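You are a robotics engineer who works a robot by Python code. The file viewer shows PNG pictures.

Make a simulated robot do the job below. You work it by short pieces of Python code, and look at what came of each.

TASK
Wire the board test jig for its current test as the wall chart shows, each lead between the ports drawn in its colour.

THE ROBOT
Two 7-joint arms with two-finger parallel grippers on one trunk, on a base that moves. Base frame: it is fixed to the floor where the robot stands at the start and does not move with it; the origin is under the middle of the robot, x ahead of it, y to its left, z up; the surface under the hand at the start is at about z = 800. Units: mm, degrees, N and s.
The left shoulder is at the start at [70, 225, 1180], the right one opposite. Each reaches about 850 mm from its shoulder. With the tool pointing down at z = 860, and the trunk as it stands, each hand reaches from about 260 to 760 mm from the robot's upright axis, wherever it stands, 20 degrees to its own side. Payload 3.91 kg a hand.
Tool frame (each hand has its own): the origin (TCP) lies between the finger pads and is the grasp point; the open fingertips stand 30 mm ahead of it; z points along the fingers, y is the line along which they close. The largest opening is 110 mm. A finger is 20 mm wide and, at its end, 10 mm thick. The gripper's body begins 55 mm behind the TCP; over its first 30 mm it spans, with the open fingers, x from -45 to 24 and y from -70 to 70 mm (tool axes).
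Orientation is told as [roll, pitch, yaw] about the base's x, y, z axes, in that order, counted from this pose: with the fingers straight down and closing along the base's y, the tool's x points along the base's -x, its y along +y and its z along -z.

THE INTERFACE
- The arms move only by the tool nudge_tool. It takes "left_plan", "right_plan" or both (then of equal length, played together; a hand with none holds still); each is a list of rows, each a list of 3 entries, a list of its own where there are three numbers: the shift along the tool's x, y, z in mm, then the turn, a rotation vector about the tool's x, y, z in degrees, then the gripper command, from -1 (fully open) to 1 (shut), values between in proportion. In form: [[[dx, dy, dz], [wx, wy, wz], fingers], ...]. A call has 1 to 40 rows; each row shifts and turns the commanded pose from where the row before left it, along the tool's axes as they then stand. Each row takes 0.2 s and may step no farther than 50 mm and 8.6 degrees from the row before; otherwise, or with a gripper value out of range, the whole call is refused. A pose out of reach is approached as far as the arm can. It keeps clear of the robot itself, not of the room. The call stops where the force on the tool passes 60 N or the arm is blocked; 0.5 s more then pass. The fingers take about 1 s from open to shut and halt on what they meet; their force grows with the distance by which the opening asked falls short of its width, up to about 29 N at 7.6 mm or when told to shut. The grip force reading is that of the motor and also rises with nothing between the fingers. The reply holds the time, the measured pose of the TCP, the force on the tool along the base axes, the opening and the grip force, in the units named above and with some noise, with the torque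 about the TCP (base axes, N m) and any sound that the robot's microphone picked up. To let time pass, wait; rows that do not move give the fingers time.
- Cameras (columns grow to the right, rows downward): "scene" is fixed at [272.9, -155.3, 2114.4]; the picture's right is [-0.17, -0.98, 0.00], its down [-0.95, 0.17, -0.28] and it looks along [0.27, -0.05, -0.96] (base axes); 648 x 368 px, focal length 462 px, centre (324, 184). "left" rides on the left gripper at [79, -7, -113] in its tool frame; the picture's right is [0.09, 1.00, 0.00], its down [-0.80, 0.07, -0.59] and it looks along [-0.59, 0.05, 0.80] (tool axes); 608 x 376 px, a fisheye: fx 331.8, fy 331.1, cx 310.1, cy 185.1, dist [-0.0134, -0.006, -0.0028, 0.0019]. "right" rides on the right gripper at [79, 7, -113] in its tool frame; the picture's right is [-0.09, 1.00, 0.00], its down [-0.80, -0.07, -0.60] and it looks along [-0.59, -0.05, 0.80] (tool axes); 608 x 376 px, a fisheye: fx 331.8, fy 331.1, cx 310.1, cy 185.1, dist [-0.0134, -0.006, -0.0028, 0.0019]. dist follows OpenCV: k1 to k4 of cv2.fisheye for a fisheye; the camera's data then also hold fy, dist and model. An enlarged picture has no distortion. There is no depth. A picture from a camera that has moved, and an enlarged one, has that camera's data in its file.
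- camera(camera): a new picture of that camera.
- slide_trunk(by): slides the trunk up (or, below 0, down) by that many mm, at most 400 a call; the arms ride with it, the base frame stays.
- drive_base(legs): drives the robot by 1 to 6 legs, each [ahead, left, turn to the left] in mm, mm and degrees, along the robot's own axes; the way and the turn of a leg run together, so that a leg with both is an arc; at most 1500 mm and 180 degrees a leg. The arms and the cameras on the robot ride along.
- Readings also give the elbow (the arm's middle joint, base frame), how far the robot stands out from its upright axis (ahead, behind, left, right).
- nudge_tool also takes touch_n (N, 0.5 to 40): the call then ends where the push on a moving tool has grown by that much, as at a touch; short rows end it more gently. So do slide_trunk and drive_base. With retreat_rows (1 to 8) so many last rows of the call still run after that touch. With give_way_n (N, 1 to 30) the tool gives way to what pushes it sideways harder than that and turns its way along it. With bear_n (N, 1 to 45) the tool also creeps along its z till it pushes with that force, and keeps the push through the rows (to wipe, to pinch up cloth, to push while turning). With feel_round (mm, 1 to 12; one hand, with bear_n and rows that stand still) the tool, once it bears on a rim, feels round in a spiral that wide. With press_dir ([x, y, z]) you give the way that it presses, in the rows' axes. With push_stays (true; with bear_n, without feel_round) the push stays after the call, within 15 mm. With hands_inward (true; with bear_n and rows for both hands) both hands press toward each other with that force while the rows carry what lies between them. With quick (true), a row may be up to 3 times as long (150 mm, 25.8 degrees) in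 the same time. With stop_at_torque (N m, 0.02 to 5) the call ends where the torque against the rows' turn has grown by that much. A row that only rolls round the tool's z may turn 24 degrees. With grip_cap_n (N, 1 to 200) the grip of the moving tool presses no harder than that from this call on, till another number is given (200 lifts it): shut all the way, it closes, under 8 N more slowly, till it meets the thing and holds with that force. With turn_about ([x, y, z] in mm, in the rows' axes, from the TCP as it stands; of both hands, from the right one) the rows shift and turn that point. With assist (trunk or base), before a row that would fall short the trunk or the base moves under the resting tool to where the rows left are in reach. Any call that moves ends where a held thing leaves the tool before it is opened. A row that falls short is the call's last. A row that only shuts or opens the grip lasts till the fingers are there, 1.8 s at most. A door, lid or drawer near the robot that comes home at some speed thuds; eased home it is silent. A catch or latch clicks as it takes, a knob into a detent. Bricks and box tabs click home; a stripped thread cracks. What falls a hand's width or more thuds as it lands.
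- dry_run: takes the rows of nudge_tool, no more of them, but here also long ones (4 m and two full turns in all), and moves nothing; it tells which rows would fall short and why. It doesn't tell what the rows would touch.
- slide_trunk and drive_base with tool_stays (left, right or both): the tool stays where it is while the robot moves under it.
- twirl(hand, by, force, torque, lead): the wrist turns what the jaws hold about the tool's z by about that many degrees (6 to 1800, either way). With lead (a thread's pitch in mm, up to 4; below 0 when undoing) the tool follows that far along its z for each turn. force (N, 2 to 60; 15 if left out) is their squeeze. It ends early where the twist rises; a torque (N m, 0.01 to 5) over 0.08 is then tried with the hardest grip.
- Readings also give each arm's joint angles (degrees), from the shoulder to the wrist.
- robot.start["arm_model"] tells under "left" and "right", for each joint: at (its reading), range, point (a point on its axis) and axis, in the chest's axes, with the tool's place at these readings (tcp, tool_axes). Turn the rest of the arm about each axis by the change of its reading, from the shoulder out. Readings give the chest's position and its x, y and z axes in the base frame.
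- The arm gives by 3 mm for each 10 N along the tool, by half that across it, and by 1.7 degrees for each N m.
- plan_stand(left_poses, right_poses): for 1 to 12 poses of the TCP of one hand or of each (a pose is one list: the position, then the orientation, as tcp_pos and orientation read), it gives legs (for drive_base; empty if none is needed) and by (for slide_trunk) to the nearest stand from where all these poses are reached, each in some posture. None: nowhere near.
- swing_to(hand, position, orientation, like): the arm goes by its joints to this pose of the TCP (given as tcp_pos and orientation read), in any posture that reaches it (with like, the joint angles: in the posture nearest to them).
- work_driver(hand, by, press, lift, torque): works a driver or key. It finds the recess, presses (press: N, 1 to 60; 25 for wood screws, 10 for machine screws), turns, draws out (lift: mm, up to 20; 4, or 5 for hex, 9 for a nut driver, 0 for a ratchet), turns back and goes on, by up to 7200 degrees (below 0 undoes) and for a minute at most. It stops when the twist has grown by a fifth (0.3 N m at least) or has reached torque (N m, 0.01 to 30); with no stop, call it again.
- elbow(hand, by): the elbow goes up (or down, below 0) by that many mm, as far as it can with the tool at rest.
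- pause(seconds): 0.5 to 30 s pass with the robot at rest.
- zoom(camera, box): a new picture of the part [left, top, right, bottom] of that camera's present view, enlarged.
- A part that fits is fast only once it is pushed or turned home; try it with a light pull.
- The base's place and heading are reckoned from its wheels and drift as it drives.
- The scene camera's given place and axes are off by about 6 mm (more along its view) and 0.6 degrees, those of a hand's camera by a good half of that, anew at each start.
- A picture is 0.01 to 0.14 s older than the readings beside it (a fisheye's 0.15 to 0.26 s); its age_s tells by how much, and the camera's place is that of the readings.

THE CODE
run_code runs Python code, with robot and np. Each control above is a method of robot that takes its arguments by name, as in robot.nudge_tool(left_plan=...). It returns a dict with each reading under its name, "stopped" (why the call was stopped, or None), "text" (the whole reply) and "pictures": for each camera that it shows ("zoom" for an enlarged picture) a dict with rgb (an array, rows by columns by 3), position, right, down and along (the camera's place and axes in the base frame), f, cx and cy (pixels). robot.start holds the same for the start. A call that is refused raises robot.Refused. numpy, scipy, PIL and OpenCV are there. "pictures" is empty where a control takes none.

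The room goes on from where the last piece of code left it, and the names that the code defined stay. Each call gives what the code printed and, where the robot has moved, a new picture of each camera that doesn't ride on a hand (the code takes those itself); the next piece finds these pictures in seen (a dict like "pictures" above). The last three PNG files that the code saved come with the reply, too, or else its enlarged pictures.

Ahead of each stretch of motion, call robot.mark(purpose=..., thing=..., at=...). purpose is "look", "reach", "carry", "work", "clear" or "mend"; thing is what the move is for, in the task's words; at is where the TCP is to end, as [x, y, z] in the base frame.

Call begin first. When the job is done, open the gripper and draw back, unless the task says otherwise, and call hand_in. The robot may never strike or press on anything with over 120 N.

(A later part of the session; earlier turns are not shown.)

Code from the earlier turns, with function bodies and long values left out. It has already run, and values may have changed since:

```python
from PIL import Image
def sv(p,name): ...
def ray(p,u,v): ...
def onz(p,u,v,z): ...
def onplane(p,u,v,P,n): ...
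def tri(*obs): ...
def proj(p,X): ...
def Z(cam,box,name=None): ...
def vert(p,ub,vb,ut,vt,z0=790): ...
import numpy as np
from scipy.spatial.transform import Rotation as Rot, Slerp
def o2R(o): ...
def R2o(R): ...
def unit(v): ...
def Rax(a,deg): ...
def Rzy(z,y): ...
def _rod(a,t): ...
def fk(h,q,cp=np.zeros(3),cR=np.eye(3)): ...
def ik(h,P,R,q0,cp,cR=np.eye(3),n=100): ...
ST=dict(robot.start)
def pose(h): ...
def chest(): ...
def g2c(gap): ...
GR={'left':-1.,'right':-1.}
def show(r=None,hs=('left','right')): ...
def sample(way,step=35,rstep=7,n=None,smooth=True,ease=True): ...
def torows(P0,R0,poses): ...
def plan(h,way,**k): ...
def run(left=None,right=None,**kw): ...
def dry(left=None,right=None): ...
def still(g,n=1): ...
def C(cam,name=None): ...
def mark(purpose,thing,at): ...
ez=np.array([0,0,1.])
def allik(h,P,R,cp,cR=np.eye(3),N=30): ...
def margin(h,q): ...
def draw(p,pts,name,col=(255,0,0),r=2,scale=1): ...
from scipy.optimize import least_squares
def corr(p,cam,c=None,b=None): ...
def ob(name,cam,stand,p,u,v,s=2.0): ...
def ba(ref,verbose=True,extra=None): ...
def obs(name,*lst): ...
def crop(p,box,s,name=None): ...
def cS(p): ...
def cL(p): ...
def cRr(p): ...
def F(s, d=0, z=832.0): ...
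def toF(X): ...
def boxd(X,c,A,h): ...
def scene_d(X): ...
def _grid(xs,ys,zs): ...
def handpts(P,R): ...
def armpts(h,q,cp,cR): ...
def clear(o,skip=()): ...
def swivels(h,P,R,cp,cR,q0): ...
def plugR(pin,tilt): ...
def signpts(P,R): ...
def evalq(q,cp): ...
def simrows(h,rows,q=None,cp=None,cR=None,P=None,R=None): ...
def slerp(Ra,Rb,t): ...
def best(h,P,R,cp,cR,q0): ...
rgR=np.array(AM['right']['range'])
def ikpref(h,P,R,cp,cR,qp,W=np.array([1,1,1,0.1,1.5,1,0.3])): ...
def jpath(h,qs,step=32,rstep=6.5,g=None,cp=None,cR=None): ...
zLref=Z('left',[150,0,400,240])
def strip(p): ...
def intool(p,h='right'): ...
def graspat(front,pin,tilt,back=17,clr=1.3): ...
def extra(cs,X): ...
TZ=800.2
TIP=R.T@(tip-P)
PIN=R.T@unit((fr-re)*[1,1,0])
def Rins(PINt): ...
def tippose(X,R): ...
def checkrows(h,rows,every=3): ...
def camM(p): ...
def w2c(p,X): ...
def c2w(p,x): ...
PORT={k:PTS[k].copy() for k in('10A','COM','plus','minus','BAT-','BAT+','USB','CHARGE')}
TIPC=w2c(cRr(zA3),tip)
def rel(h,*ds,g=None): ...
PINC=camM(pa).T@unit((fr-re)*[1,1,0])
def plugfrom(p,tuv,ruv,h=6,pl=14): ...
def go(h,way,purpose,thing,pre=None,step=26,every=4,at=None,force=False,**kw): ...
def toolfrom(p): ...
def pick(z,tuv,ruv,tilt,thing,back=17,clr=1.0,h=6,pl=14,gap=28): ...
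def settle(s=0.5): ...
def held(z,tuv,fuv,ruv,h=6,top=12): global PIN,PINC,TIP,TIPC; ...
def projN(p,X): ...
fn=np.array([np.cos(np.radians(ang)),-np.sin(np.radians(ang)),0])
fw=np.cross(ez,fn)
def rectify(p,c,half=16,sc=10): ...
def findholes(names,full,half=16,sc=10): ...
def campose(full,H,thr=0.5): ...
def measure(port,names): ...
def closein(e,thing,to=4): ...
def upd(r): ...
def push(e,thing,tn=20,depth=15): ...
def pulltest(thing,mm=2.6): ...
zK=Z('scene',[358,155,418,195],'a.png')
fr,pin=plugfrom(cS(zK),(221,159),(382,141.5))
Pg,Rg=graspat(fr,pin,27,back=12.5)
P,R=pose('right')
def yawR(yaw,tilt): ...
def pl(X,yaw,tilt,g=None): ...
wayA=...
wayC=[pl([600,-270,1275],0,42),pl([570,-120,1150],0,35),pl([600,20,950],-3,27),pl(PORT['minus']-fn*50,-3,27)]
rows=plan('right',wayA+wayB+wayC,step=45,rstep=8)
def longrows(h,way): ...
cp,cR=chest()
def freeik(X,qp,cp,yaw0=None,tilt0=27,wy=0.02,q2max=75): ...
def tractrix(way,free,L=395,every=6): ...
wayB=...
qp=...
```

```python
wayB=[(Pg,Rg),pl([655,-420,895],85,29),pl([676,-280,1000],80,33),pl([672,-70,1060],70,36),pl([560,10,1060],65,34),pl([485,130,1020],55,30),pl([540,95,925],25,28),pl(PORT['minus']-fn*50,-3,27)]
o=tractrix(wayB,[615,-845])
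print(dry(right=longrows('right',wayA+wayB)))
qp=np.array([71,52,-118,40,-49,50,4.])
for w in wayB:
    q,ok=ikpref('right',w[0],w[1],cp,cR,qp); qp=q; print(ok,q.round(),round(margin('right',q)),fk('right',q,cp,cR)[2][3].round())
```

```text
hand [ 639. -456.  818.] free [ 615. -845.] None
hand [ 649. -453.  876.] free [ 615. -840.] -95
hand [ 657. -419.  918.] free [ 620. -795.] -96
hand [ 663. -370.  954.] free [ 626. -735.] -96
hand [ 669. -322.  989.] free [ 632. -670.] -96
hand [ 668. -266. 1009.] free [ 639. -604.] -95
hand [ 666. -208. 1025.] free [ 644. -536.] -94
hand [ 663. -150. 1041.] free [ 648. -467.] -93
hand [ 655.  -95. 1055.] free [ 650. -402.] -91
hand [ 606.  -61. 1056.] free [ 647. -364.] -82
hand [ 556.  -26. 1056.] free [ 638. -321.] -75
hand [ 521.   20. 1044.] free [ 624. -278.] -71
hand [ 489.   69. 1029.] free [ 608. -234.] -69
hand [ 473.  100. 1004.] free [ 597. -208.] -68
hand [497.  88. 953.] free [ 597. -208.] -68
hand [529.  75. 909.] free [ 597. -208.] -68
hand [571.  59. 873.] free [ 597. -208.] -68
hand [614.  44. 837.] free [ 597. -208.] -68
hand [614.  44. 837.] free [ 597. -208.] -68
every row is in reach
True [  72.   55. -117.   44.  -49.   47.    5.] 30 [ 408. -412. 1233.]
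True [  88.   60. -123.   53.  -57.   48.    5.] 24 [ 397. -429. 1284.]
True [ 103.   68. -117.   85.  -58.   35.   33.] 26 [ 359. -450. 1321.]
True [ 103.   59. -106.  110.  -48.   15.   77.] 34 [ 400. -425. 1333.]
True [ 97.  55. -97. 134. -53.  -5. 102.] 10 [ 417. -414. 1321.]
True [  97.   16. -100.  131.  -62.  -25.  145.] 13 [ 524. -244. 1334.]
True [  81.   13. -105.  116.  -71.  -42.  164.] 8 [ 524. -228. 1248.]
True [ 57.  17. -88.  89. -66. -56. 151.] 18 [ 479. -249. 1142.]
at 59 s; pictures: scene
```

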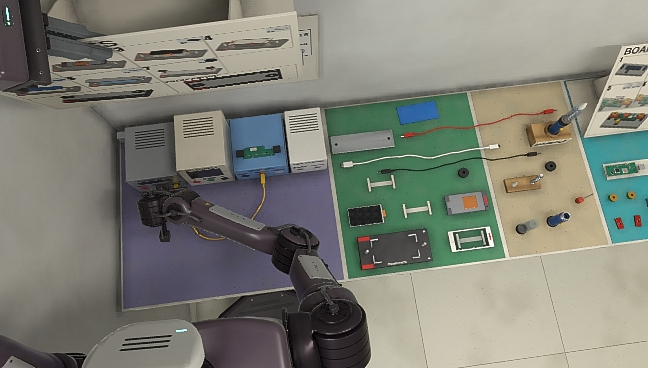

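```python
wayB=[(Pg,Rg),pl([655,-420,895],85,29),pl([676,-280,1000],80,33),pl([672,-70,1060],70,36),pl([555,15,1055],65,34),pl([475,185,1000],55,30),pl([535,130,920],25,28),pl(PORT['minus']-fn*50,-3,27)]
o=tractrix(wayB,[615,-845],every=100)
t=dry(right=longrows('right',wayA+wayB)); print(t)
def checkrows(h,rows,every=3):
    # hand only: the arm picks its own elbow
    P,R=pose(h); worst=None
    for d,w,g in rows:
        P=P+R@np.array(d); R=R@Rot.from_rotvec(w,degrees=True).as_matrix(); c=clear(handpts(P,R))[0]
        if worst is None or c<worst: worst=c
    print('hand clearance',worst)
if t.startswith('every'):
    mark('clear','yellow lead',wayA[0][0])
    r=run(right=still(g2c(27)))
    r=go('right',wayA,'reach','black lead',step=34,at=Pg)
    settle(); zG=Z('right',[250,40,380,170],'a.png'); C('right','b.png')
```

```text
hand [ 639. -456.  818.] free [ 615. -845.] None
hand [553.  84. 883.] free [ 584. -168.] -69
hand [614.  44. 837.] free [ 584. -168.] -69
every row is in reach
hand clearance (21, 'body', 'dc')
23 every row is in reach
t 66.8 stopped None base [158.8, 43.8, -0.1] chest [167.2, 41.0, 1299.1]
right [634.4, -436.7, 869.6] [0.1, -27.0, 85.4] F [-0.1, 0.0, -0.7] T [0.02, -0.01, 0.02] gap 27.6 gf 0.0 
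   q [54.8, 56.2, -63.5, 38.6, -81.7, 16.8, -19.7] el [385.9, -422.3, 1202.8]
at 67 s; pictures: scene, a.png, b.png
```

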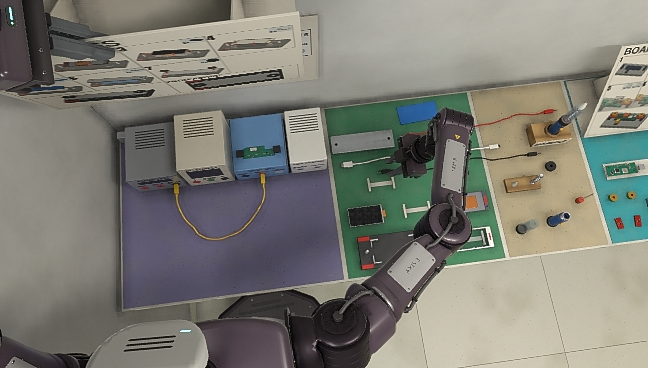

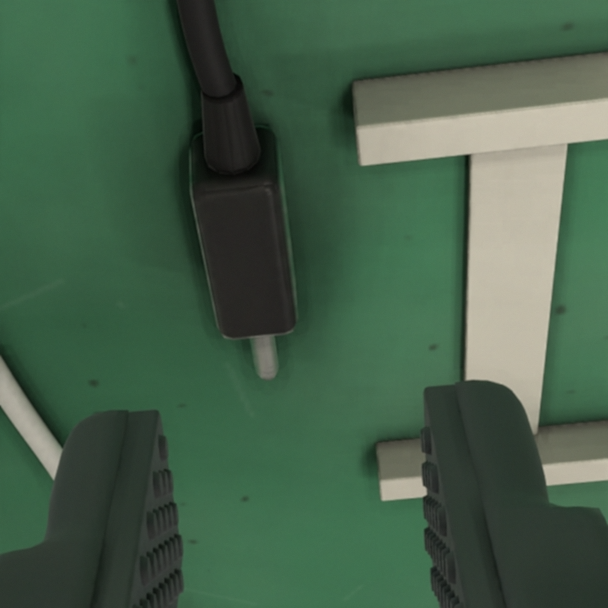

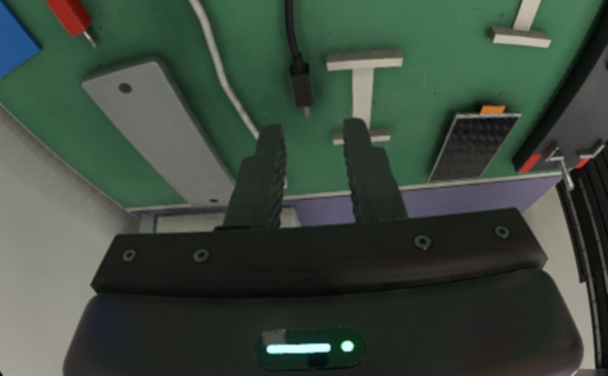

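```python
p=cRr(zG); fr,pin=plugfrom(p,(267,375),(222,88))
for uv,z in (((360,165),810),((358,127),810),((353,82),800)):
    X=onz(p,*uv,z); print('behind front',((fr-X)@pin).round(1),'side',((X-fr)@np.cross(ez,pin)).round(1))
print(toolfrom(zG)[0],pose('right')[0],Pg+[0,0,40])
def pick(z,tuv,ruv,tilt,thing,back=17,clr=0.6,h=6,pl=14,gap=28,zcmd=None,side=0):
    fr,pin=plugfrom(cRr(z),tuv,ruv,h,pl); Pg,Rg=graspat(fr,pin,tilt,back,clr); Pg=Pg+side*np.cross(ez,pin)
    Pp,Rp=toolfrom(z); P,R=pose('right'); d=Pg-Pp; zs=[P[2],Pp[2]]+([zcmd] if zcmd else []); d[2]=Pg[2]-np.mean(zs); print('pic-read',Pp-P,'shift',d)
    Pt=P+d
    rows=plan('right',[(Pt+[0,0,16],Rg,g2c(gap)),(Pt,Rg,g2c(gap))],step=13)+still(g2c(gap))
    t=dry(right=rows); print(t)
    if t.startswith('every'):
        mark('reach',thing,Pt); r=run(right=rows); show(r,('right',))
        f=r['right_wrist_force'][2]
        if r['stopped']: return None
        r=run(right=(rel('right',[0,0,f*0.28+0.2]) if f>2 else [])+still(1)); settle(); show(None,('right',))
        return Z('right',[250,90,380,220],'a.png')
zH=pick(zG,(267,375),(222,88),27,'black lead',back=12.5,gap=27,zcmd=Pg[2]+40)
```

```text
tip [ 644.1 -399.2  806.2] len 50.3 yaw 86.0
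behind front 26.7 side 14.7
behind front 32.3 side 14.7
behind front 29.9 side 14.8
[ 636.7 -439.7  869.7] [ 634.4 -436.9  869.6] [ 638.4 -436.9  872.8]
tip [ 644.1 -399.2  806.2] len 50.3 yaw 86.0
pic-read [ 2.3 -2.8  0.1] shift [  4.7   0.4 -38.6]
every row is in reach
t 68.8 stopped None base [158.8, 43.8, -0.1] chest [166.0, 40.8, 1298.3]
right [640.3, -436.8, 832.9] [-0.1, -27.1, 86.2] F [0.1, 0.7, 1.0] T [0.03, -0.01, 0.01] gap 27.6 gf 0.0 
   q [58.9, 49.5, -79.1, 27.8, -75.8, 27.9, -22.0] el [411.7, -396.8, 1192.4]
t 70.8 stopped None base [158.8, 43.8, -0.1] chest [166.0, 40.9, 1298.3]
right [640.1, -435.5, 833.2] [0.0, -27.3, 86.2] F [-0.5, 0.4, 0.1] T [0.0, 0.0, 0.01] gap 9.5 gf 29.4 
   q [58.9, 49.5, -79.0, 27.9, -75.9, 27.8, -22.0] el [411.7, -396.8, 1192.4]
at 71 s; pictures: scene, a.png
```

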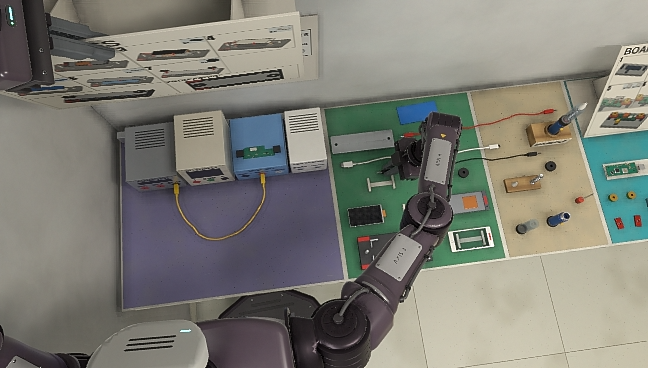

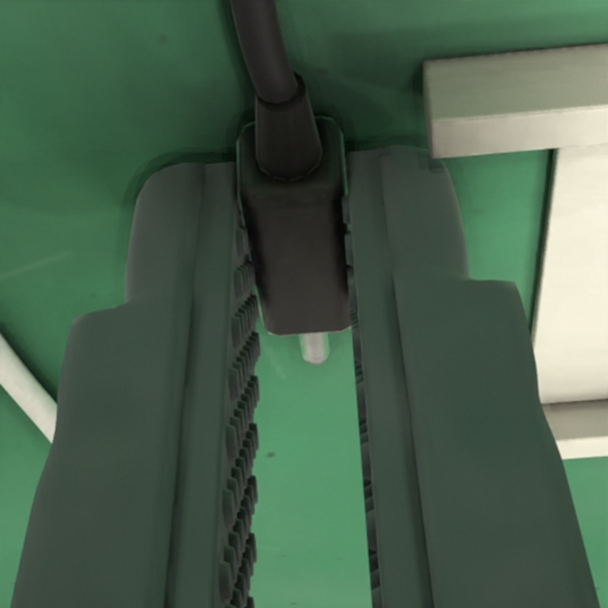

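```python
held(zH,(315,359),(309,333),(293,204)); PIN[1]=0
P,R=pose('right')
way=[(P+[2,6,25],R),pl([657,-410,900],85,29),pl([677,-290,995],80,33),pl([677,-130,1045],73,35)]
t=dry(right=longrows('right',way+wayB[4:])); print(t)
if t.startswith('every'):
    r=go('right',way,'carry','black lead to the supply minus',step=26,at=PORT['minus']-fn*30+[0,0,28]); settle()
    zz_=Z('scene',[330,140,480,225],'a.png'); C('right','b.png')
```

```text
TIP [-23.3   0.6  42.2] PIN [-0.891, 0.002, 0.455] body 24.4 tip-front 16.3
every row is in reach
hand clearance (81, 'body', 'table')
18 every row is in reach
t 75.6 stopped None base [158.8, 43.8, -0.1] chest [166.0, 42.8, 1299.9]
right [670.7, -144.6, 1065.3] [-0.3, -34.9, 73.1] F [0.5, -0.1, -0.4] T [-0.01, 0.01, 0.04] gap 9.5 gf 28.9 
   q [74.7, 63.5, -72.8, 104.4, -65.3, 12.9, 58.8] el [377.3, -440.7, 1267.0]
at 76 s; pictures: scene, a.png, b.png
```

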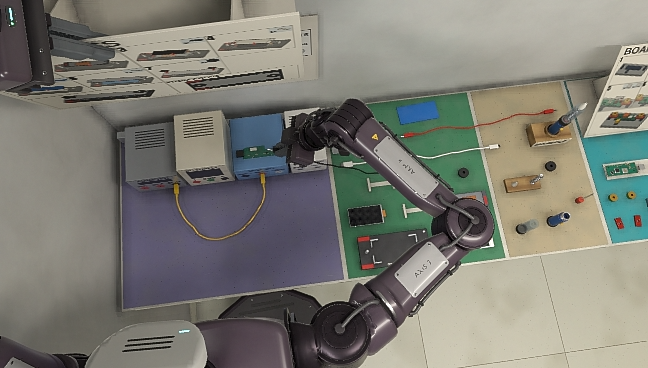

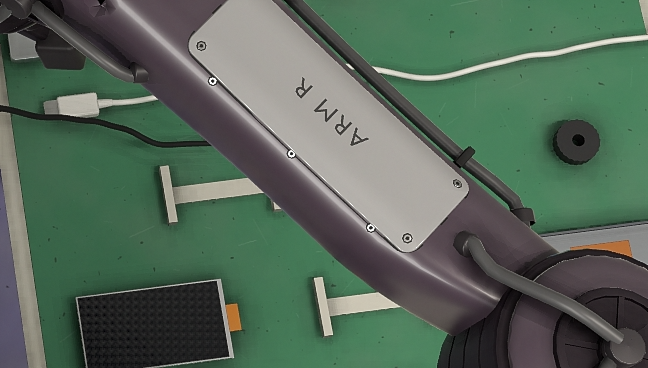

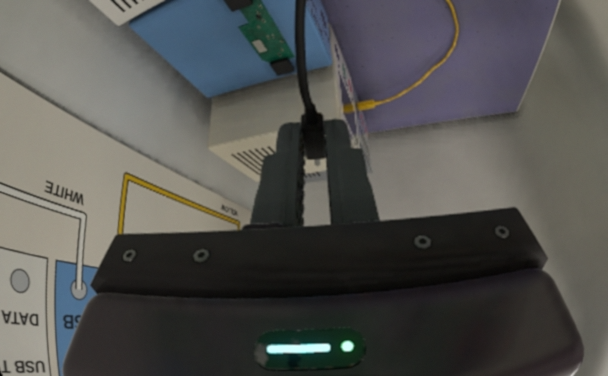

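```python
z=Z('left',[310,0,420,110],'a.png'); z2=Z('left',[150,0,400,240],'b.png'); sv(zLref,'c.png')
```

```text
at 76 s; pictures: a.png, b.png, c.png
```

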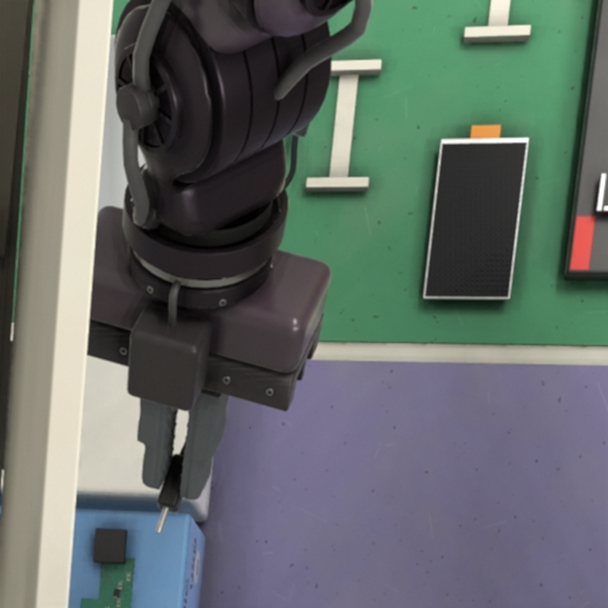

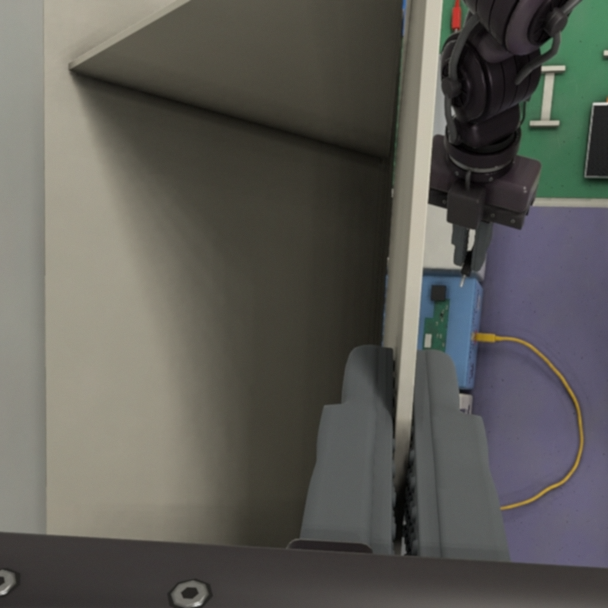

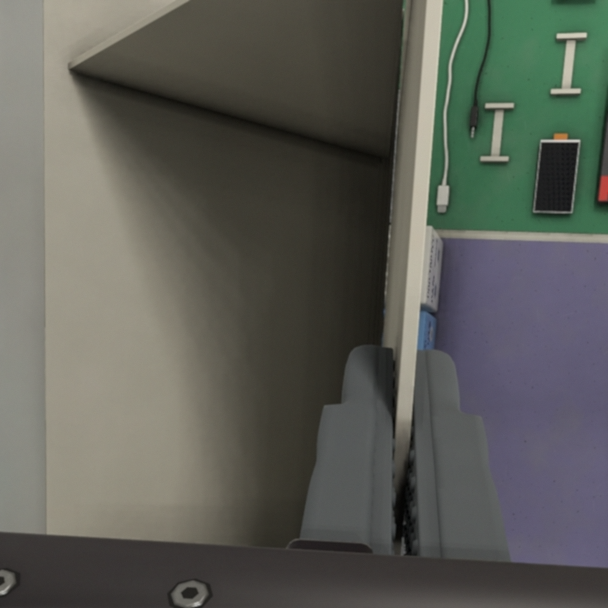

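```python
Ri=Rins(PIN); Pp=tippose(PORT['minus']-fn*28,Ri)
way=[pl([680,-55,1052],70,36),pl([560,20,1050],65,34),pl([478,155,1000],55,30),pl([530,110,920],25,28),(Pp-fn*25+[0,6,8],Ri),(Pp,Ri)]
r=go('right',way,'carry','black lead to the supply minus',step=26); 
if r: 
    settle(); zz_=Z('scene',[230,160,380,245],'b.png'); e=measure('minus',['BAT-','minus','GND','plus','10A'])
```

```text
hand clearance (52, 'body', 'dc')
27 every row is in reach
t 82.6 stopped None base [158.8, 43.8, -0.1] chest [166.4, 42.9, 1298.8]
right [629.8, 42.5, 866.2] [-0.3, -27.0, -3.5] F [0.0, 0.5, 0.2] T [-0.04, 0.02, 0.01] gap 9.5 gf 29.1 
   q [67.1, 14.4, -99.1, 90.7, -67.6, -48.9, 164.0] el [502.1, -235.5, 1180.5]
cam fix [-2.61, -2.01, 1.74, -0.13, 0.0, 0.1] ['BAT-', 'minus', 'GND', 'plus', '10A'] res [0.09, 0.2, 0.08, 0.13, 0.15]
tip - hole (s,d,z) [-3.84, 28.49, 4.07] pin [1.0, -0.001, -0.003]
at 83 s; pictures: scene, b.png, c.png, a.png
```

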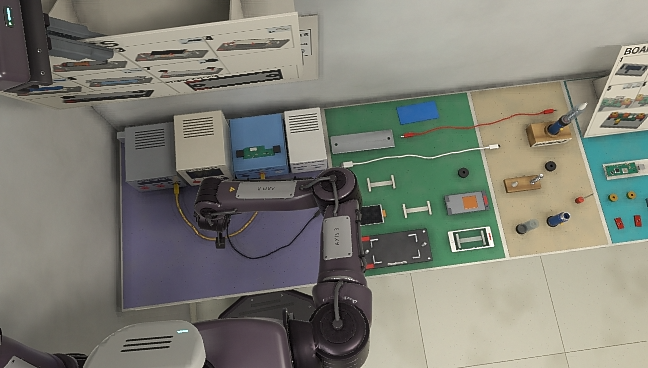

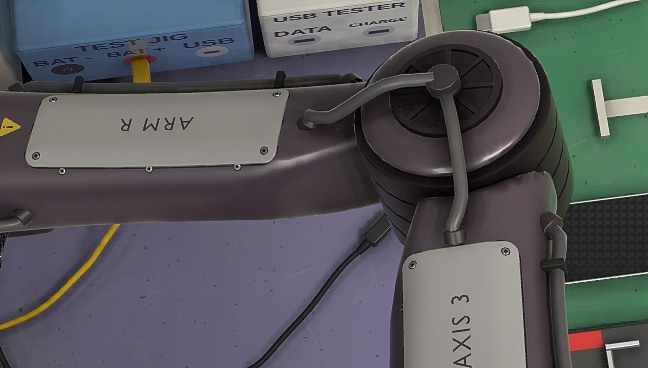

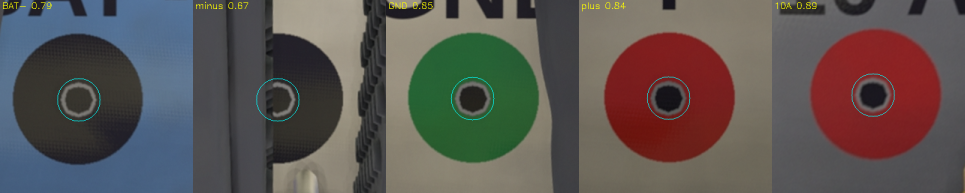

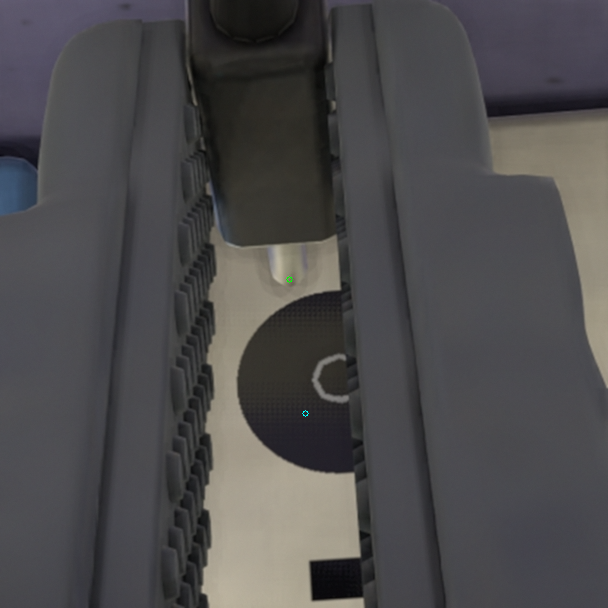

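```python
closein(e,'black lead to the supply minus')
e=measure('minus',['BAT-','minus','GND','plus','10A'])
```

```text
t 84.6 stopped None base [158.8, 43.8, -0.1] chest [166.7, 43.2, 1299.1]
right [656.3, 43.7, 860.7] [-0.3, -27.0, -3.5] F [0.2, -0.5, 0.8] T [0.01, -0.01, -0.02] gap 9.5 gf 29.5 
   q [65.2, 14.0, -95.9, 85.2, -64.2, -48.6, 156.1] el [495.0, -234.8, 1174.3]
cam fix [-1.52, -1.32, 1.36, -0.12, 0.0, 0.15] ['BAT-', 'minus', 'GND', 'plus', '10A'] res [0.02, 0.12, 0.06, 0.17, 0.16]
tip - hole (s,d,z) [0.04, 3.01, -0.68] pin [1.0, -0.002, -0.0]
at 85 s; pictures: scene, c.png, a.png
```

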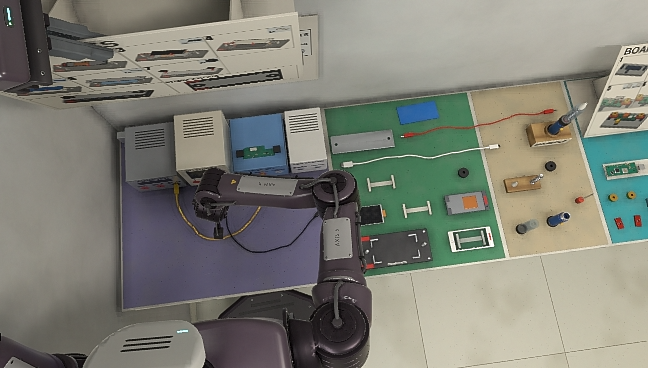

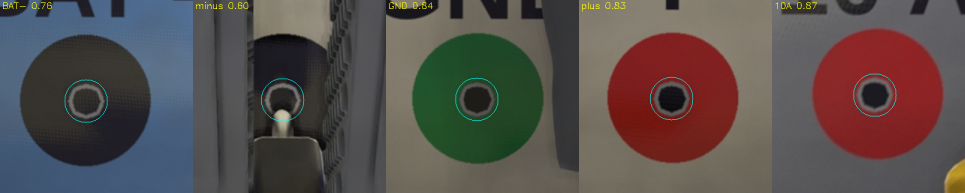

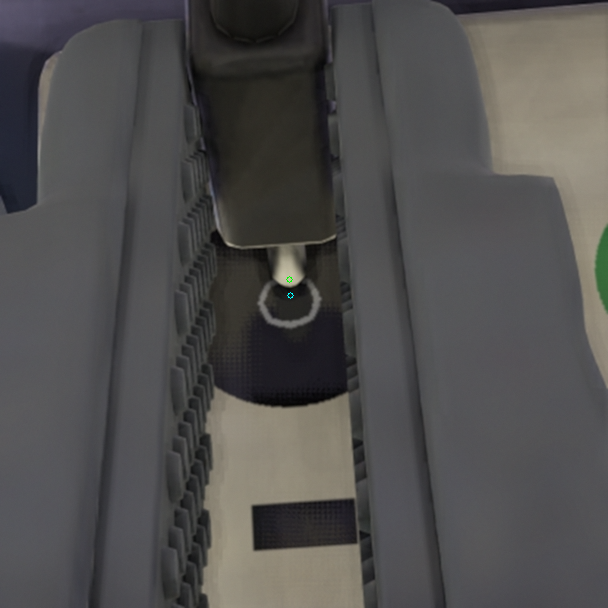

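```python
def push(e,thing,tn=20,depth=15):
    P0=pose('right')[0]; mark('work',thing,P0+fn*(e[1]+depth))
    n=int(np.ceil((e[1]+depth+11)/3))
    r=run(right=rel('right',-fw*e[0]-ez*e[2]+fn*1.0,*[fn*3]*n),touch_n=tn); show(r,('right',)); h1=r.get('heard')
    print('went',toF(pose('right')[0])-toF(P0)); settle(); print(ST['right_wrist_force'],ST.get('heard'))
    Z('right',[270,120,370,220],'a.png'); return h1 or ST.get('heard')
h=push(e,'black lead into the supply minus')
if h and 'snap' in h: pulltest('black lead in the supply minus',mm=2.4+max(0,-np.array(ST['right_wrist_force'])@fn-1)*0.45)
```

```text
t 86.3 stopped stopped in row 6 (right hand): the force on the tool changed by as much as was asked; the commanded pose now lies on the row's line, as far along as the tool got base [159.0, 43.9, -0.1] chest [166.0, 43.5, 1299.1]
right [657.2, 46.3, 860.5] [0.1, -26.0, -3.2] F [-4.6, 1.1, -1.5] T [0.07, 0.21, 0.03] gap 9.5 gf 29.1 
   q [64.9, 14.1, -95.3, 84.5, -63.9, -47.4, 154.7] el [499.7, -234.2, 1174.4]
went [ 2.6 -0.7 -0.2]
[-6.4, 0.6, -2.1] None
at 87 s; pictures: scene, a.png
```

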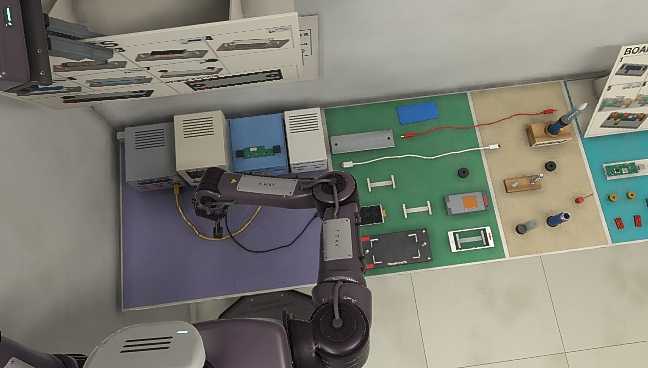

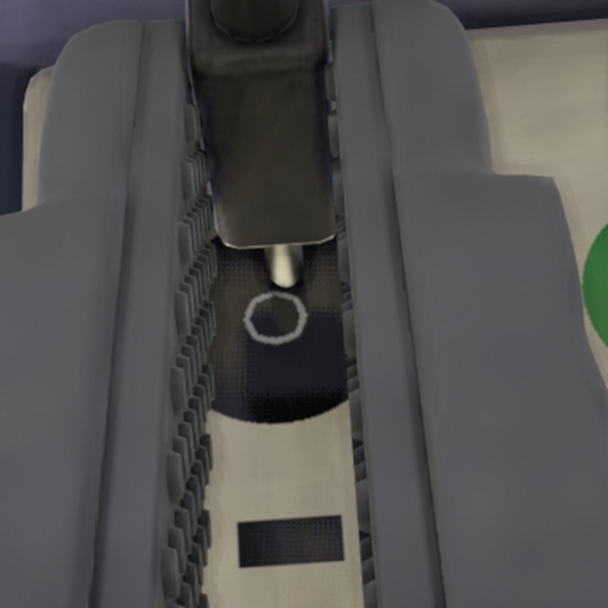

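```python
full=C('right'); H=findholes(['BAT-','minus','GND','plus','10A'],full); o,M=campose(full,H)
z=Z('right',[270,120,370,220]); p=cRr(z); dc=camM(p).T@ray(p,285.5,280)[1]; d=M@dc
X=o+d*((PORT['minus']-o)@fn)/(d@fn); print(toF(X)-toF(PORT['minus']),np.linalg.norm(X-o),np.linalg.norm(TIPC))
TIPC=M.T@(X-o)
e=toF(X)-toF(PORT['minus'])
mark('mend','black lead to the supply minus',pose('right')[0]-fn*2+ez*2)
r=run(right=rel('right',-fn*3.5,-fn*1.5+ez*2.2)); settle(); show(None,('right',))
e=measure('minus',['BAT-','minus','GND','plus','10A'])
```

```text
cam fix [-2.69, -2.13, 1.09, -0.07, 0.01, 0.23] ['BAT-', 'minus', 'GND', 'plus', '10A'] res [0.05, 0.08, 0.12, 0.23, 0.24]
[ 1.   0.  -4.1] 187.03786848473314 183.87572803138625
t 88.2 stopped None base [158.9, 43.8, -0.1] chest [166.9, 44.0, 1300.1]
right [654.4, 45.3, 861.6] [0.0, -27.0, -3.7] F [-0.4, -0.4, 0.2] T [0.0, 0.03, -0.02] gap 9.5 gf 28.7 
   q [64.7, 14.3, -95.1, 85.7, -64.7, -49.2, 156.1] el [494.8, -237.1, 1175.6]
cam fix [-1.2, -2.16, 0.44, -0.1, 0.01, 0.11] ['BAT-', 'minus', 'GND', 'plus', '10A'] res [0.03, 0.13, 0.08, 0.16, 0.14]
tip - hole (s,d,z) [-0.62, 1.94, -0.97] pin [1.0, -0.002, -0.003]
at 88 s; pictures: scene, c.png, a.png
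```

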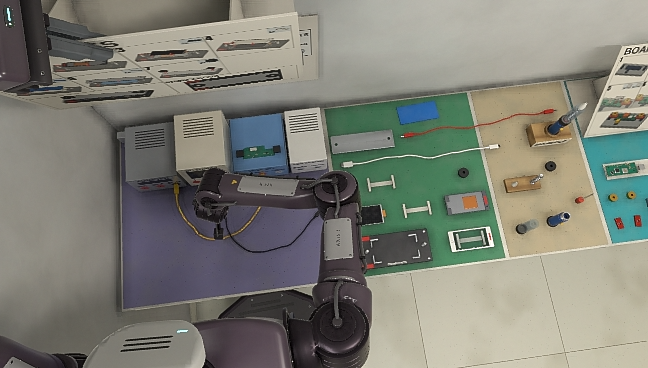

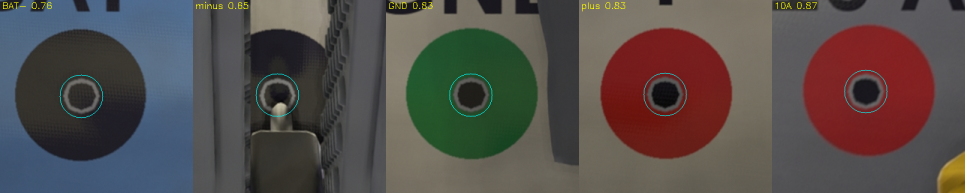

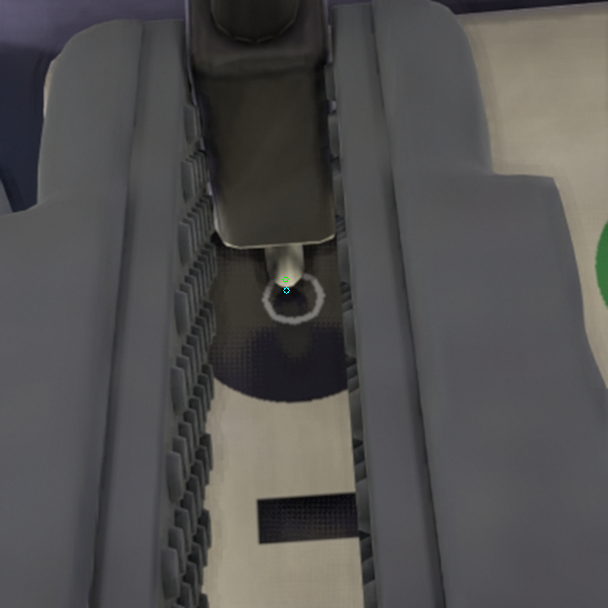

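```python
def push(e,thing,tn=20,depth=15):
    P0=pose('right')[0]; mark('work',thing,P0+fn*(e[1]+depth))
    n=int(np.ceil((e[1]+depth+11)/3))
    r=run(right=rel('right',-fw*e[0]-ez*e[2]+fn*max(0,min(1.5,e[1]-2.5)),fn*1.0,*[fn*3]*n),touch_n=tn); show(r,('right',)); h1=r.get('heard')
    print('went',toF(pose('right')[0])-toF(P0)); settle(); print(ST['right_wrist_force'],ST.get('heard'))
    Z('right',[270,120,370,220],'a.png'); return h1 or ST.get('heard')
h=push(e-[0,0,0.2],'black lead into the supply minus')
if h and 'snap' in h: pulltest('black lead in the supply minus',mm=2.4+max(0,-np.array(ST['right_wrist_force'])@fn-1)*0.45)
```

```text
t 91.0 stopped stopped in row 11 (right hand): the force on the tool changed by as much as was asked; the commanded pose now lies on the row's line, as far along as the tool got base [159.1, 43.9, -0.1] chest [165.4, 42.0, 1299.2]
right [670.2, 44.1, 864.1] [-0.2, -26.3, -3.6] F [-3.8, -2.6, -1.2] T [-0.1, 0.12, -0.1] gap 9.5 gf 29.7 
   q [65.0, 13.6, -93.8, 82.2, -64.1, -47.1, 152.9] el [500.5, -232.8, 1172.1]
heard snap
went [ -0.3 -15.8   2.5]
[-5.6, -4.6, -0.2] None
pull force 3.7 [3.7, -0.2, -3.6] None
at 93 s; pictures: scene, a.png, b.png
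```

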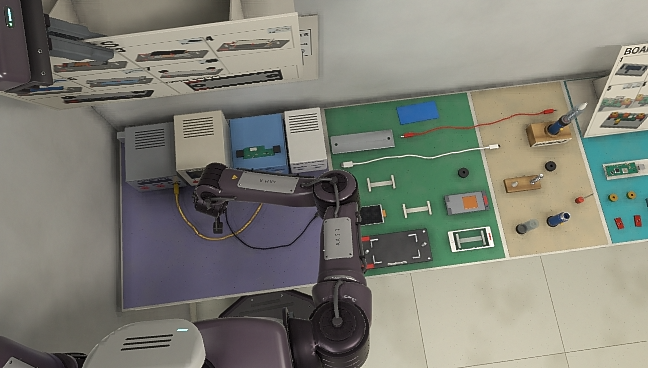

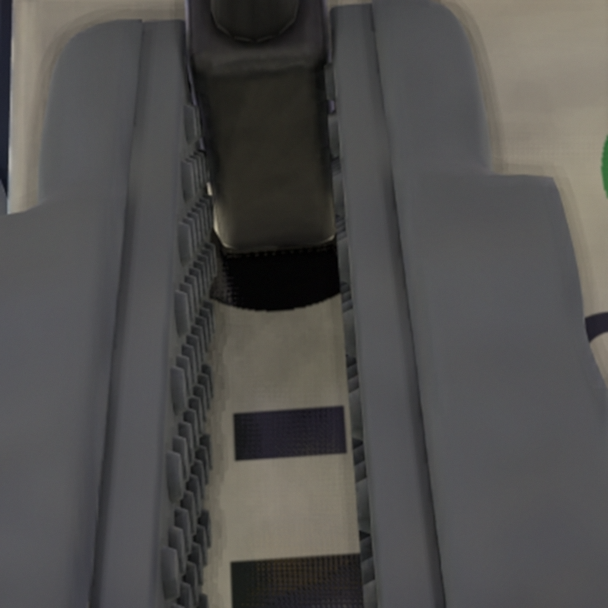

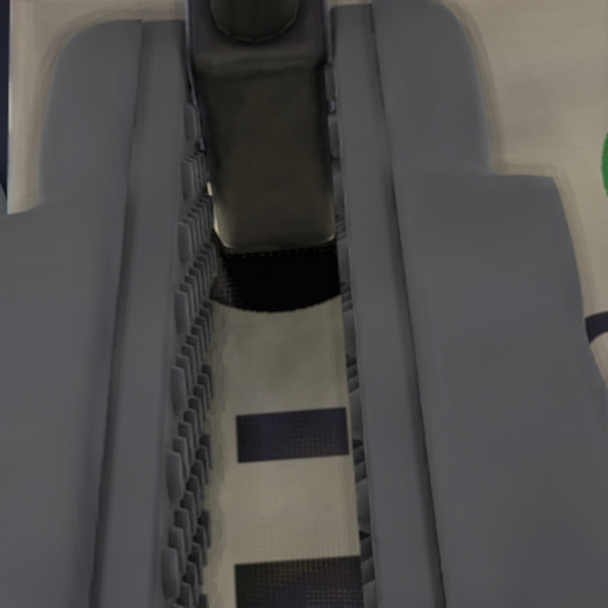

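```python
zK=Z('scene',[285,190,345,230],'a.png'); zLk=Z('left',[330,50,430,150],'b.png')
print(onz(cS(zz_),358,252,806),onz(cS(zz_),380,228,806))
```

```text
[ 541.4 -187.   806. ] [ 554.6 -204.3  806. ]
at 93 s; pictures: a.png, b.png
```

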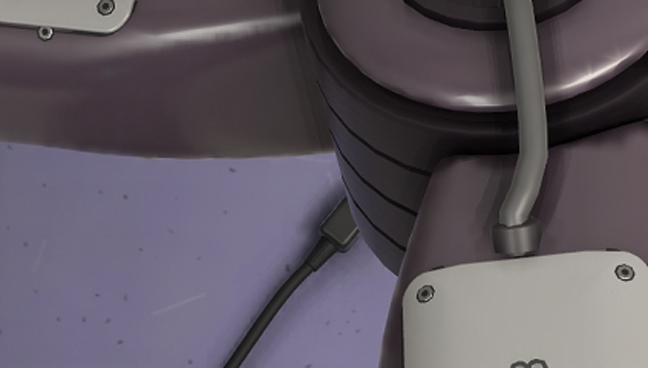

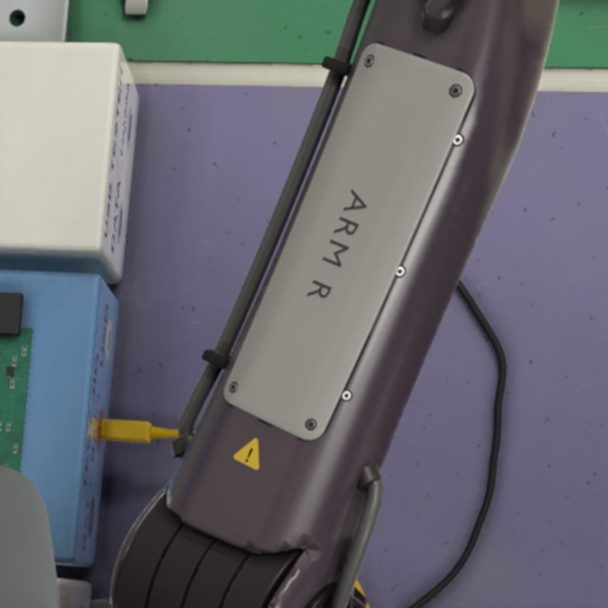

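```python
a=onz(cS(zK),310,267,806); b=onz(cS(zK),327,246,806); pin=unit((b-a)*[1,1,0]); print(a,np.degrees(np.arctan2(pin[1],pin[0])))
fr=a+pin*38
Pg,Rg=graspat(fr,pin,27); print(Pg)
P,R=pose('right'); GR['right']=g2c(27)
wayA=[(P-R[:,2]*45,R),(np.array([590,-60,915.]),slerp(R,Rg,0.35)),(Pg+[-5,25,58],slerp(R,Rg,0.92),g2c(30)),(Pg+[0,0,40],Rg)]
Ri=yawR(-3.4,27)
t=dry(right=plan('right',wayA+[(Pg,Rg),(Pg+[0,10,40],Rg),(PORT['BAT-']-fn*50+[0,0,28],Ri)],step=30)); print(t)
if t.startswith('every'):
    mark('clear','black lead',wayA[0][0])
    r=run(right=still(g2c(27)))
    r=go('right',wayA,'reach','black lead, second plug',step=28,at=Pg)
    settle(); zG=Z('right',[250,40,380,170],'a.png')
```

```text
[ 538.9 -188.3  806. ] -49.15971514081715
[ 543.7 -193.9  832.8]
every row is in reach
hand clearance (17, 'body', 'dc')
13 every row is in reach
t 99.7 stopped None base [158.8, 43.8, -0.1] chest [165.5, 43.2, 1298.9]
right [541.3, -191.3, 875.8] [-0.3, -27.3, -49.2] F [0.6, -0.3, -0.4] T [-0.02, -0.01, -0.01] gap 29.6 gf 0.1 
   q [-9.2, 37.9, -28.7, 121.4, -11.6, -91.8, 99.9] el [208.4, -355.9, 1057.8]
at 100 s; pictures: scene, a.png
```

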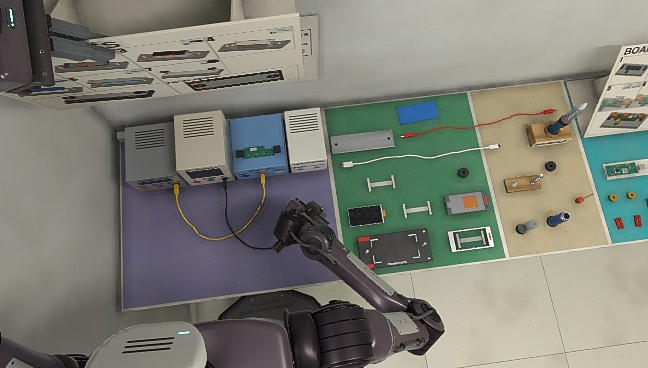

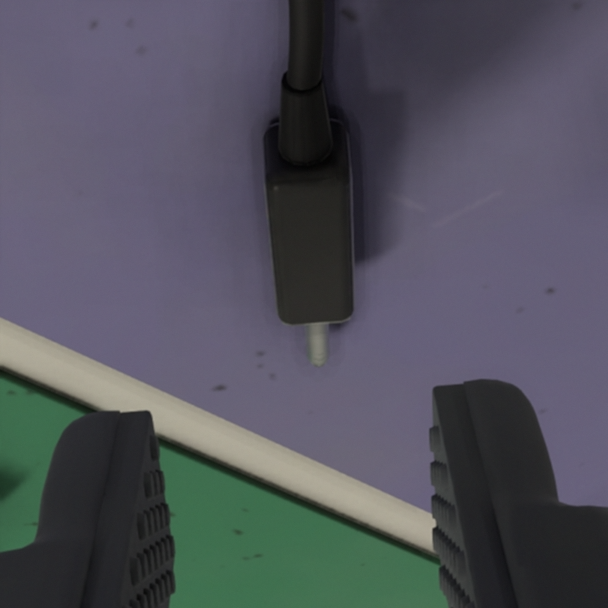

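```python
zH=pick(zG,(318.5,361),(302.5,81),27,'black lead, second plug',back=16,gap=27,zcmd=Pg[2]+40,clr=-1.5)
```

```text
tip [ 572.1 -225.4  806.2] len 50.4 yaw -50.5
pic-read [-1.1 -1.3 -0.8] shift [  4.3   0.7 -44.5]
every row is in reach
t 101.6 stopped None base [158.8, 43.8, -0.1] chest [165.1, 43.2, 1299.0]
right [545.6, -192.9, 831.8] [0.0, -27.0, -50.3] F [0.4, -1.9, 5.5] T [-0.16, 0.02, -0.02] gap 27.0 gf 0.4 
   q [-5.2, 39.7, -35.6, 113.7, -9.6, -85.8, 104.2] el [226.1, -364.8, 1058.9]
t 103.2 stopped None base [158.8, 43.8, -0.1] chest [165.6, 43.2, 1298.9]
right [544.3, -191.7, 831.2] [0.0, -26.9, -50.2] F [-0.3, -0.7, -0.8] T [0.01, 0.01, 0.01] gap 9.9 gf 28.7 
   q [-5.2, 39.7, -35.7, 113.9, -9.5, -86.0, 104.3] el [226.1, -364.8, 1058.9]
at 103 s; pictures: scene, a.png
```

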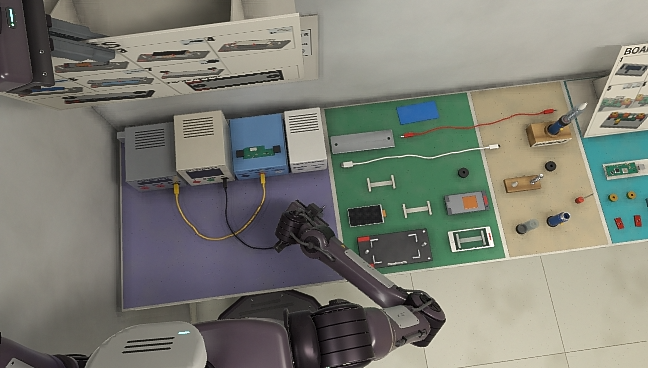

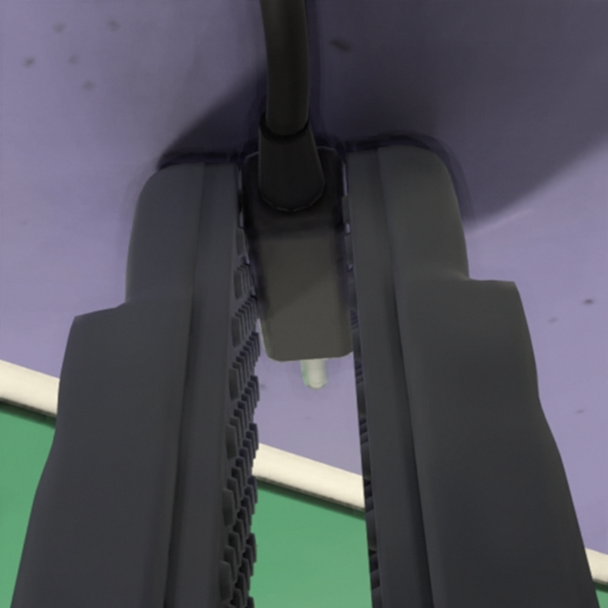

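```python
def held(z,tuv,fuv,ruv,h=6,top=12,clr=0.4):
    global TIP,PIN,TIPC,PINC
    Pp,Rp=toolfrom(z); p=cRr(z); dz=TZ+clr-(Pp+Rp@[10,0,30])[2]; p['position']=p['position']+[0,0,dz]; Pp=Pp+[0,0,dz]
    tip=onz(p,*tuv,TZ+h); fr=onz(p,*fuv,TZ+top); re=onz(p,*ruv,TZ+top); pin=unit((fr-re)*[1,1,0])
    TIP=Rp.T@(tip-Pp); PIN=Rp.T@pin; TIPC=w2c(p,tip); PINC=camM(p).T@pin
    print('dz',round(dz,1),'TIP',TIP,'PIN',PIN.round(3).tolist(),'body',np.linalg.norm(fr-re).round(1),'tip-front',((tip-fr)@pin).round(1)); PIN[1]=0
held(zH,(315,382),(311,359),(297,232))
P,R=pose('right'); Ri=Rins(PIN); Pp=tippose(PORT['BAT-']-fn*20,Ri)
way=[(P+[0,8,30],R),(np.array([565,-90,885.]),slerp(R,Ri,0.65)),(Pp-fn*30+[0,-4,6],Ri),(Pp,Ri)]
r=go('right',way,'carry','black lead to BAT-',step=22)
if r: settle(); e=measure('BAT-',['DATA','BAT-','GND','plus'][1:]+['10A'])
```

```text
dz -0.4 TIP [-26.9   0.3  42.4] PIN [-0.892, -0.005, 0.452] body 24.9 tip-front 16.0
hand clearance (47, 'body', 'dc')
13 every row is in reach
t 106.9 stopped None base [158.8, 43.8, -0.1] chest [165.1, 44.1, 1299.2]
right [630.4, -18.6, 862.6] [0.4, -26.9, -3.6] F [-0.2, 0.4, 0.0] T [0.04, 0.03, -0.02] gap 9.9 gf 28.9 
   q [15.0, 23.4, -45.8, 102.6, -28.1, -76.9, 80.4] el [315.8, -287.5, 1035.1]
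cam fix [-0.78, -1.05, 1.12, -0.15, 0.0, 0.22] ['BAT-', 'GND', 'plus', '10A'] res [0.05, 0.08, 0.16, 0.2]
tip - hole (s,d,z) [-4.67, 20.32, 2.2] pin [1.0, -0.006, -0.001]
at 107 s; pictures: scene, c.png, a.png
```

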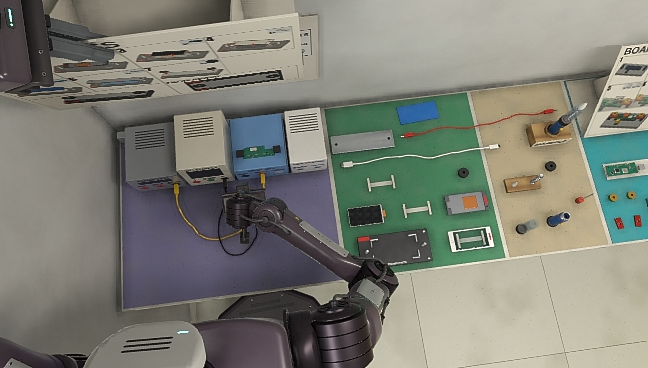

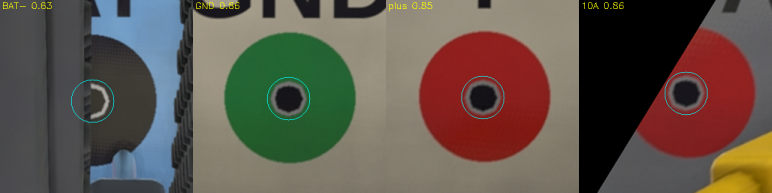

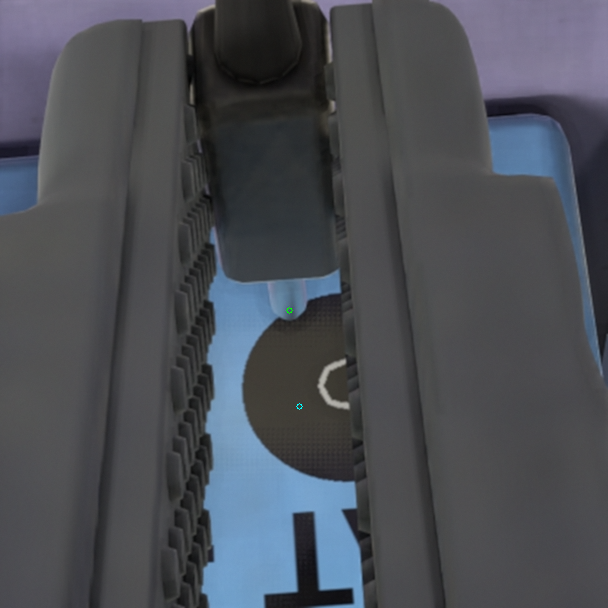

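```python
closein(e,'black lead to BAT-',to=4.5)
e=measure('BAT-',['BAT-','GND','plus'])
full=C('right'); tiles=[]
for n in ('USB','DATA','CHARGE'):
    u,v=proj(cRr(full),PORT[n]); l=np.clip(u-50,0,508); t=np.clip(v-50,0,276); tiles.append(rectify(cRr(Z('right',[l,t,l+100,t+100])),PORT[n]))
Image.fromarray(np.hstack(tiles)).save('b.png')
```

```text
t 108.8 stopped None base [158.8, 43.8, -0.1] chest [165.3, 44.3, 1299.2]
right [646.8, -14.4, 859.0] [0.4, -26.8, -3.6] F [0.6, 0.7, -0.6] T [0.02, 0.0, 0.02] gap 9.9 gf 28.7 
   q [17.1, 21.5, -45.8, 99.0, -27.9, -76.0, 79.4] el [327.8, -280.2, 1031.2]
cam fix [-3.36, -0.88, 1.35, -0.06, 0.01, 0.04] ['BAT-', 'GND', 'plus'] res [0.06, 0.04, 0.04]
tip - hole (s,d,z) [0.64, 5.25, -0.68] pin [1.0, -0.009, -0.002]
at 109 s; pictures: scene, c.png, a.png, b.png
```

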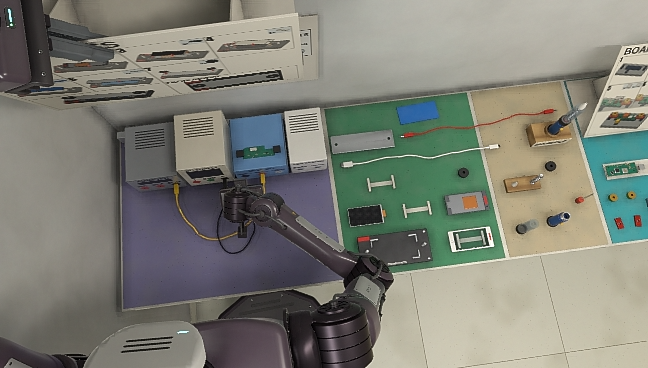

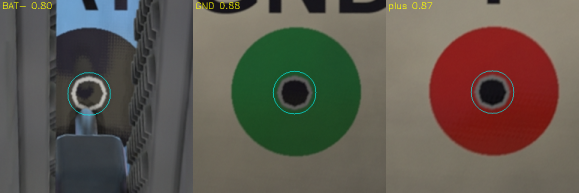

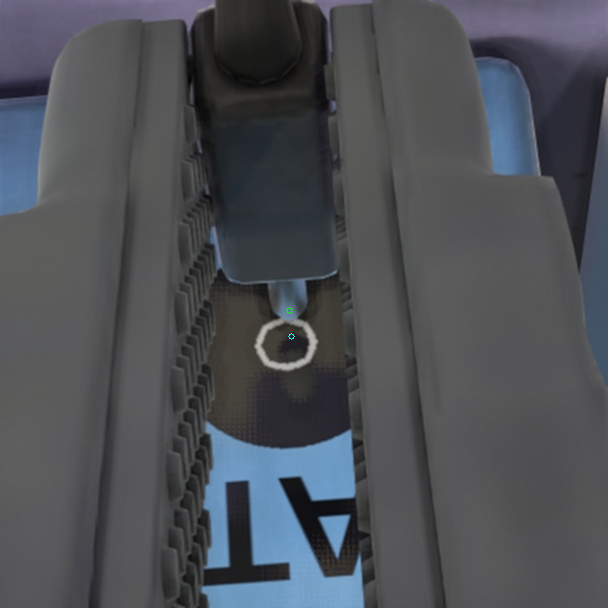

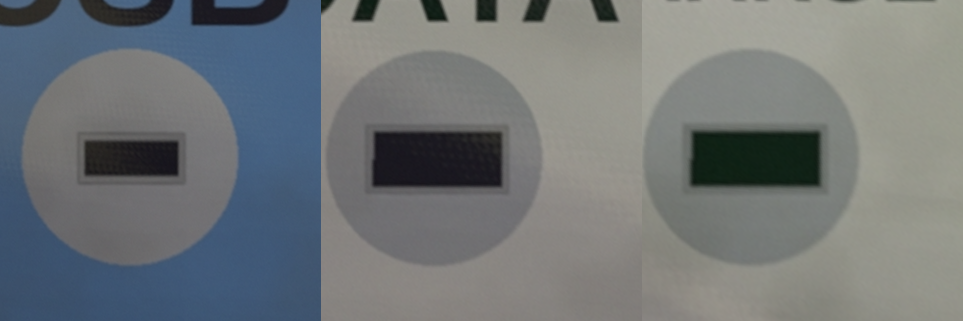

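```python
h=push(e,'black lead into BAT-')
if h and 'snap' in h: pulltest('black lead in BAT-',mm=2.4+max(0,-np.array(ST['right_wrist_force'])@fn-1)*0.45)
```

```text
t 111.5 stopped stopped in row 11 (right hand): the force on the tool changed by as much as was asked; the commanded pose now lies on the row's line, as far along as the tool got base [159.1, 43.8, -0.1] chest [165.4, 43.1, 1300.3]
right [665.9, -16.0, 861.9] [-0.1, -26.3, -3.2] F [-3.1, -0.8, 1.3] T [-0.01, 0.13, -0.02] gap 9.9 gf 29.1 
   q [18.3, 19.0, -43.2, 95.5, -29.4, -75.8, 77.2] el [333.6, -265.5, 1030.7]
heard snap
went [ -0.5 -19.2   2.9]
[-4.0, -0.1, 0.7] None
pull force 5.9 [5.9, -0.6, -2.4] None
at 113 s; pictures: scene, a.png, b.png
```

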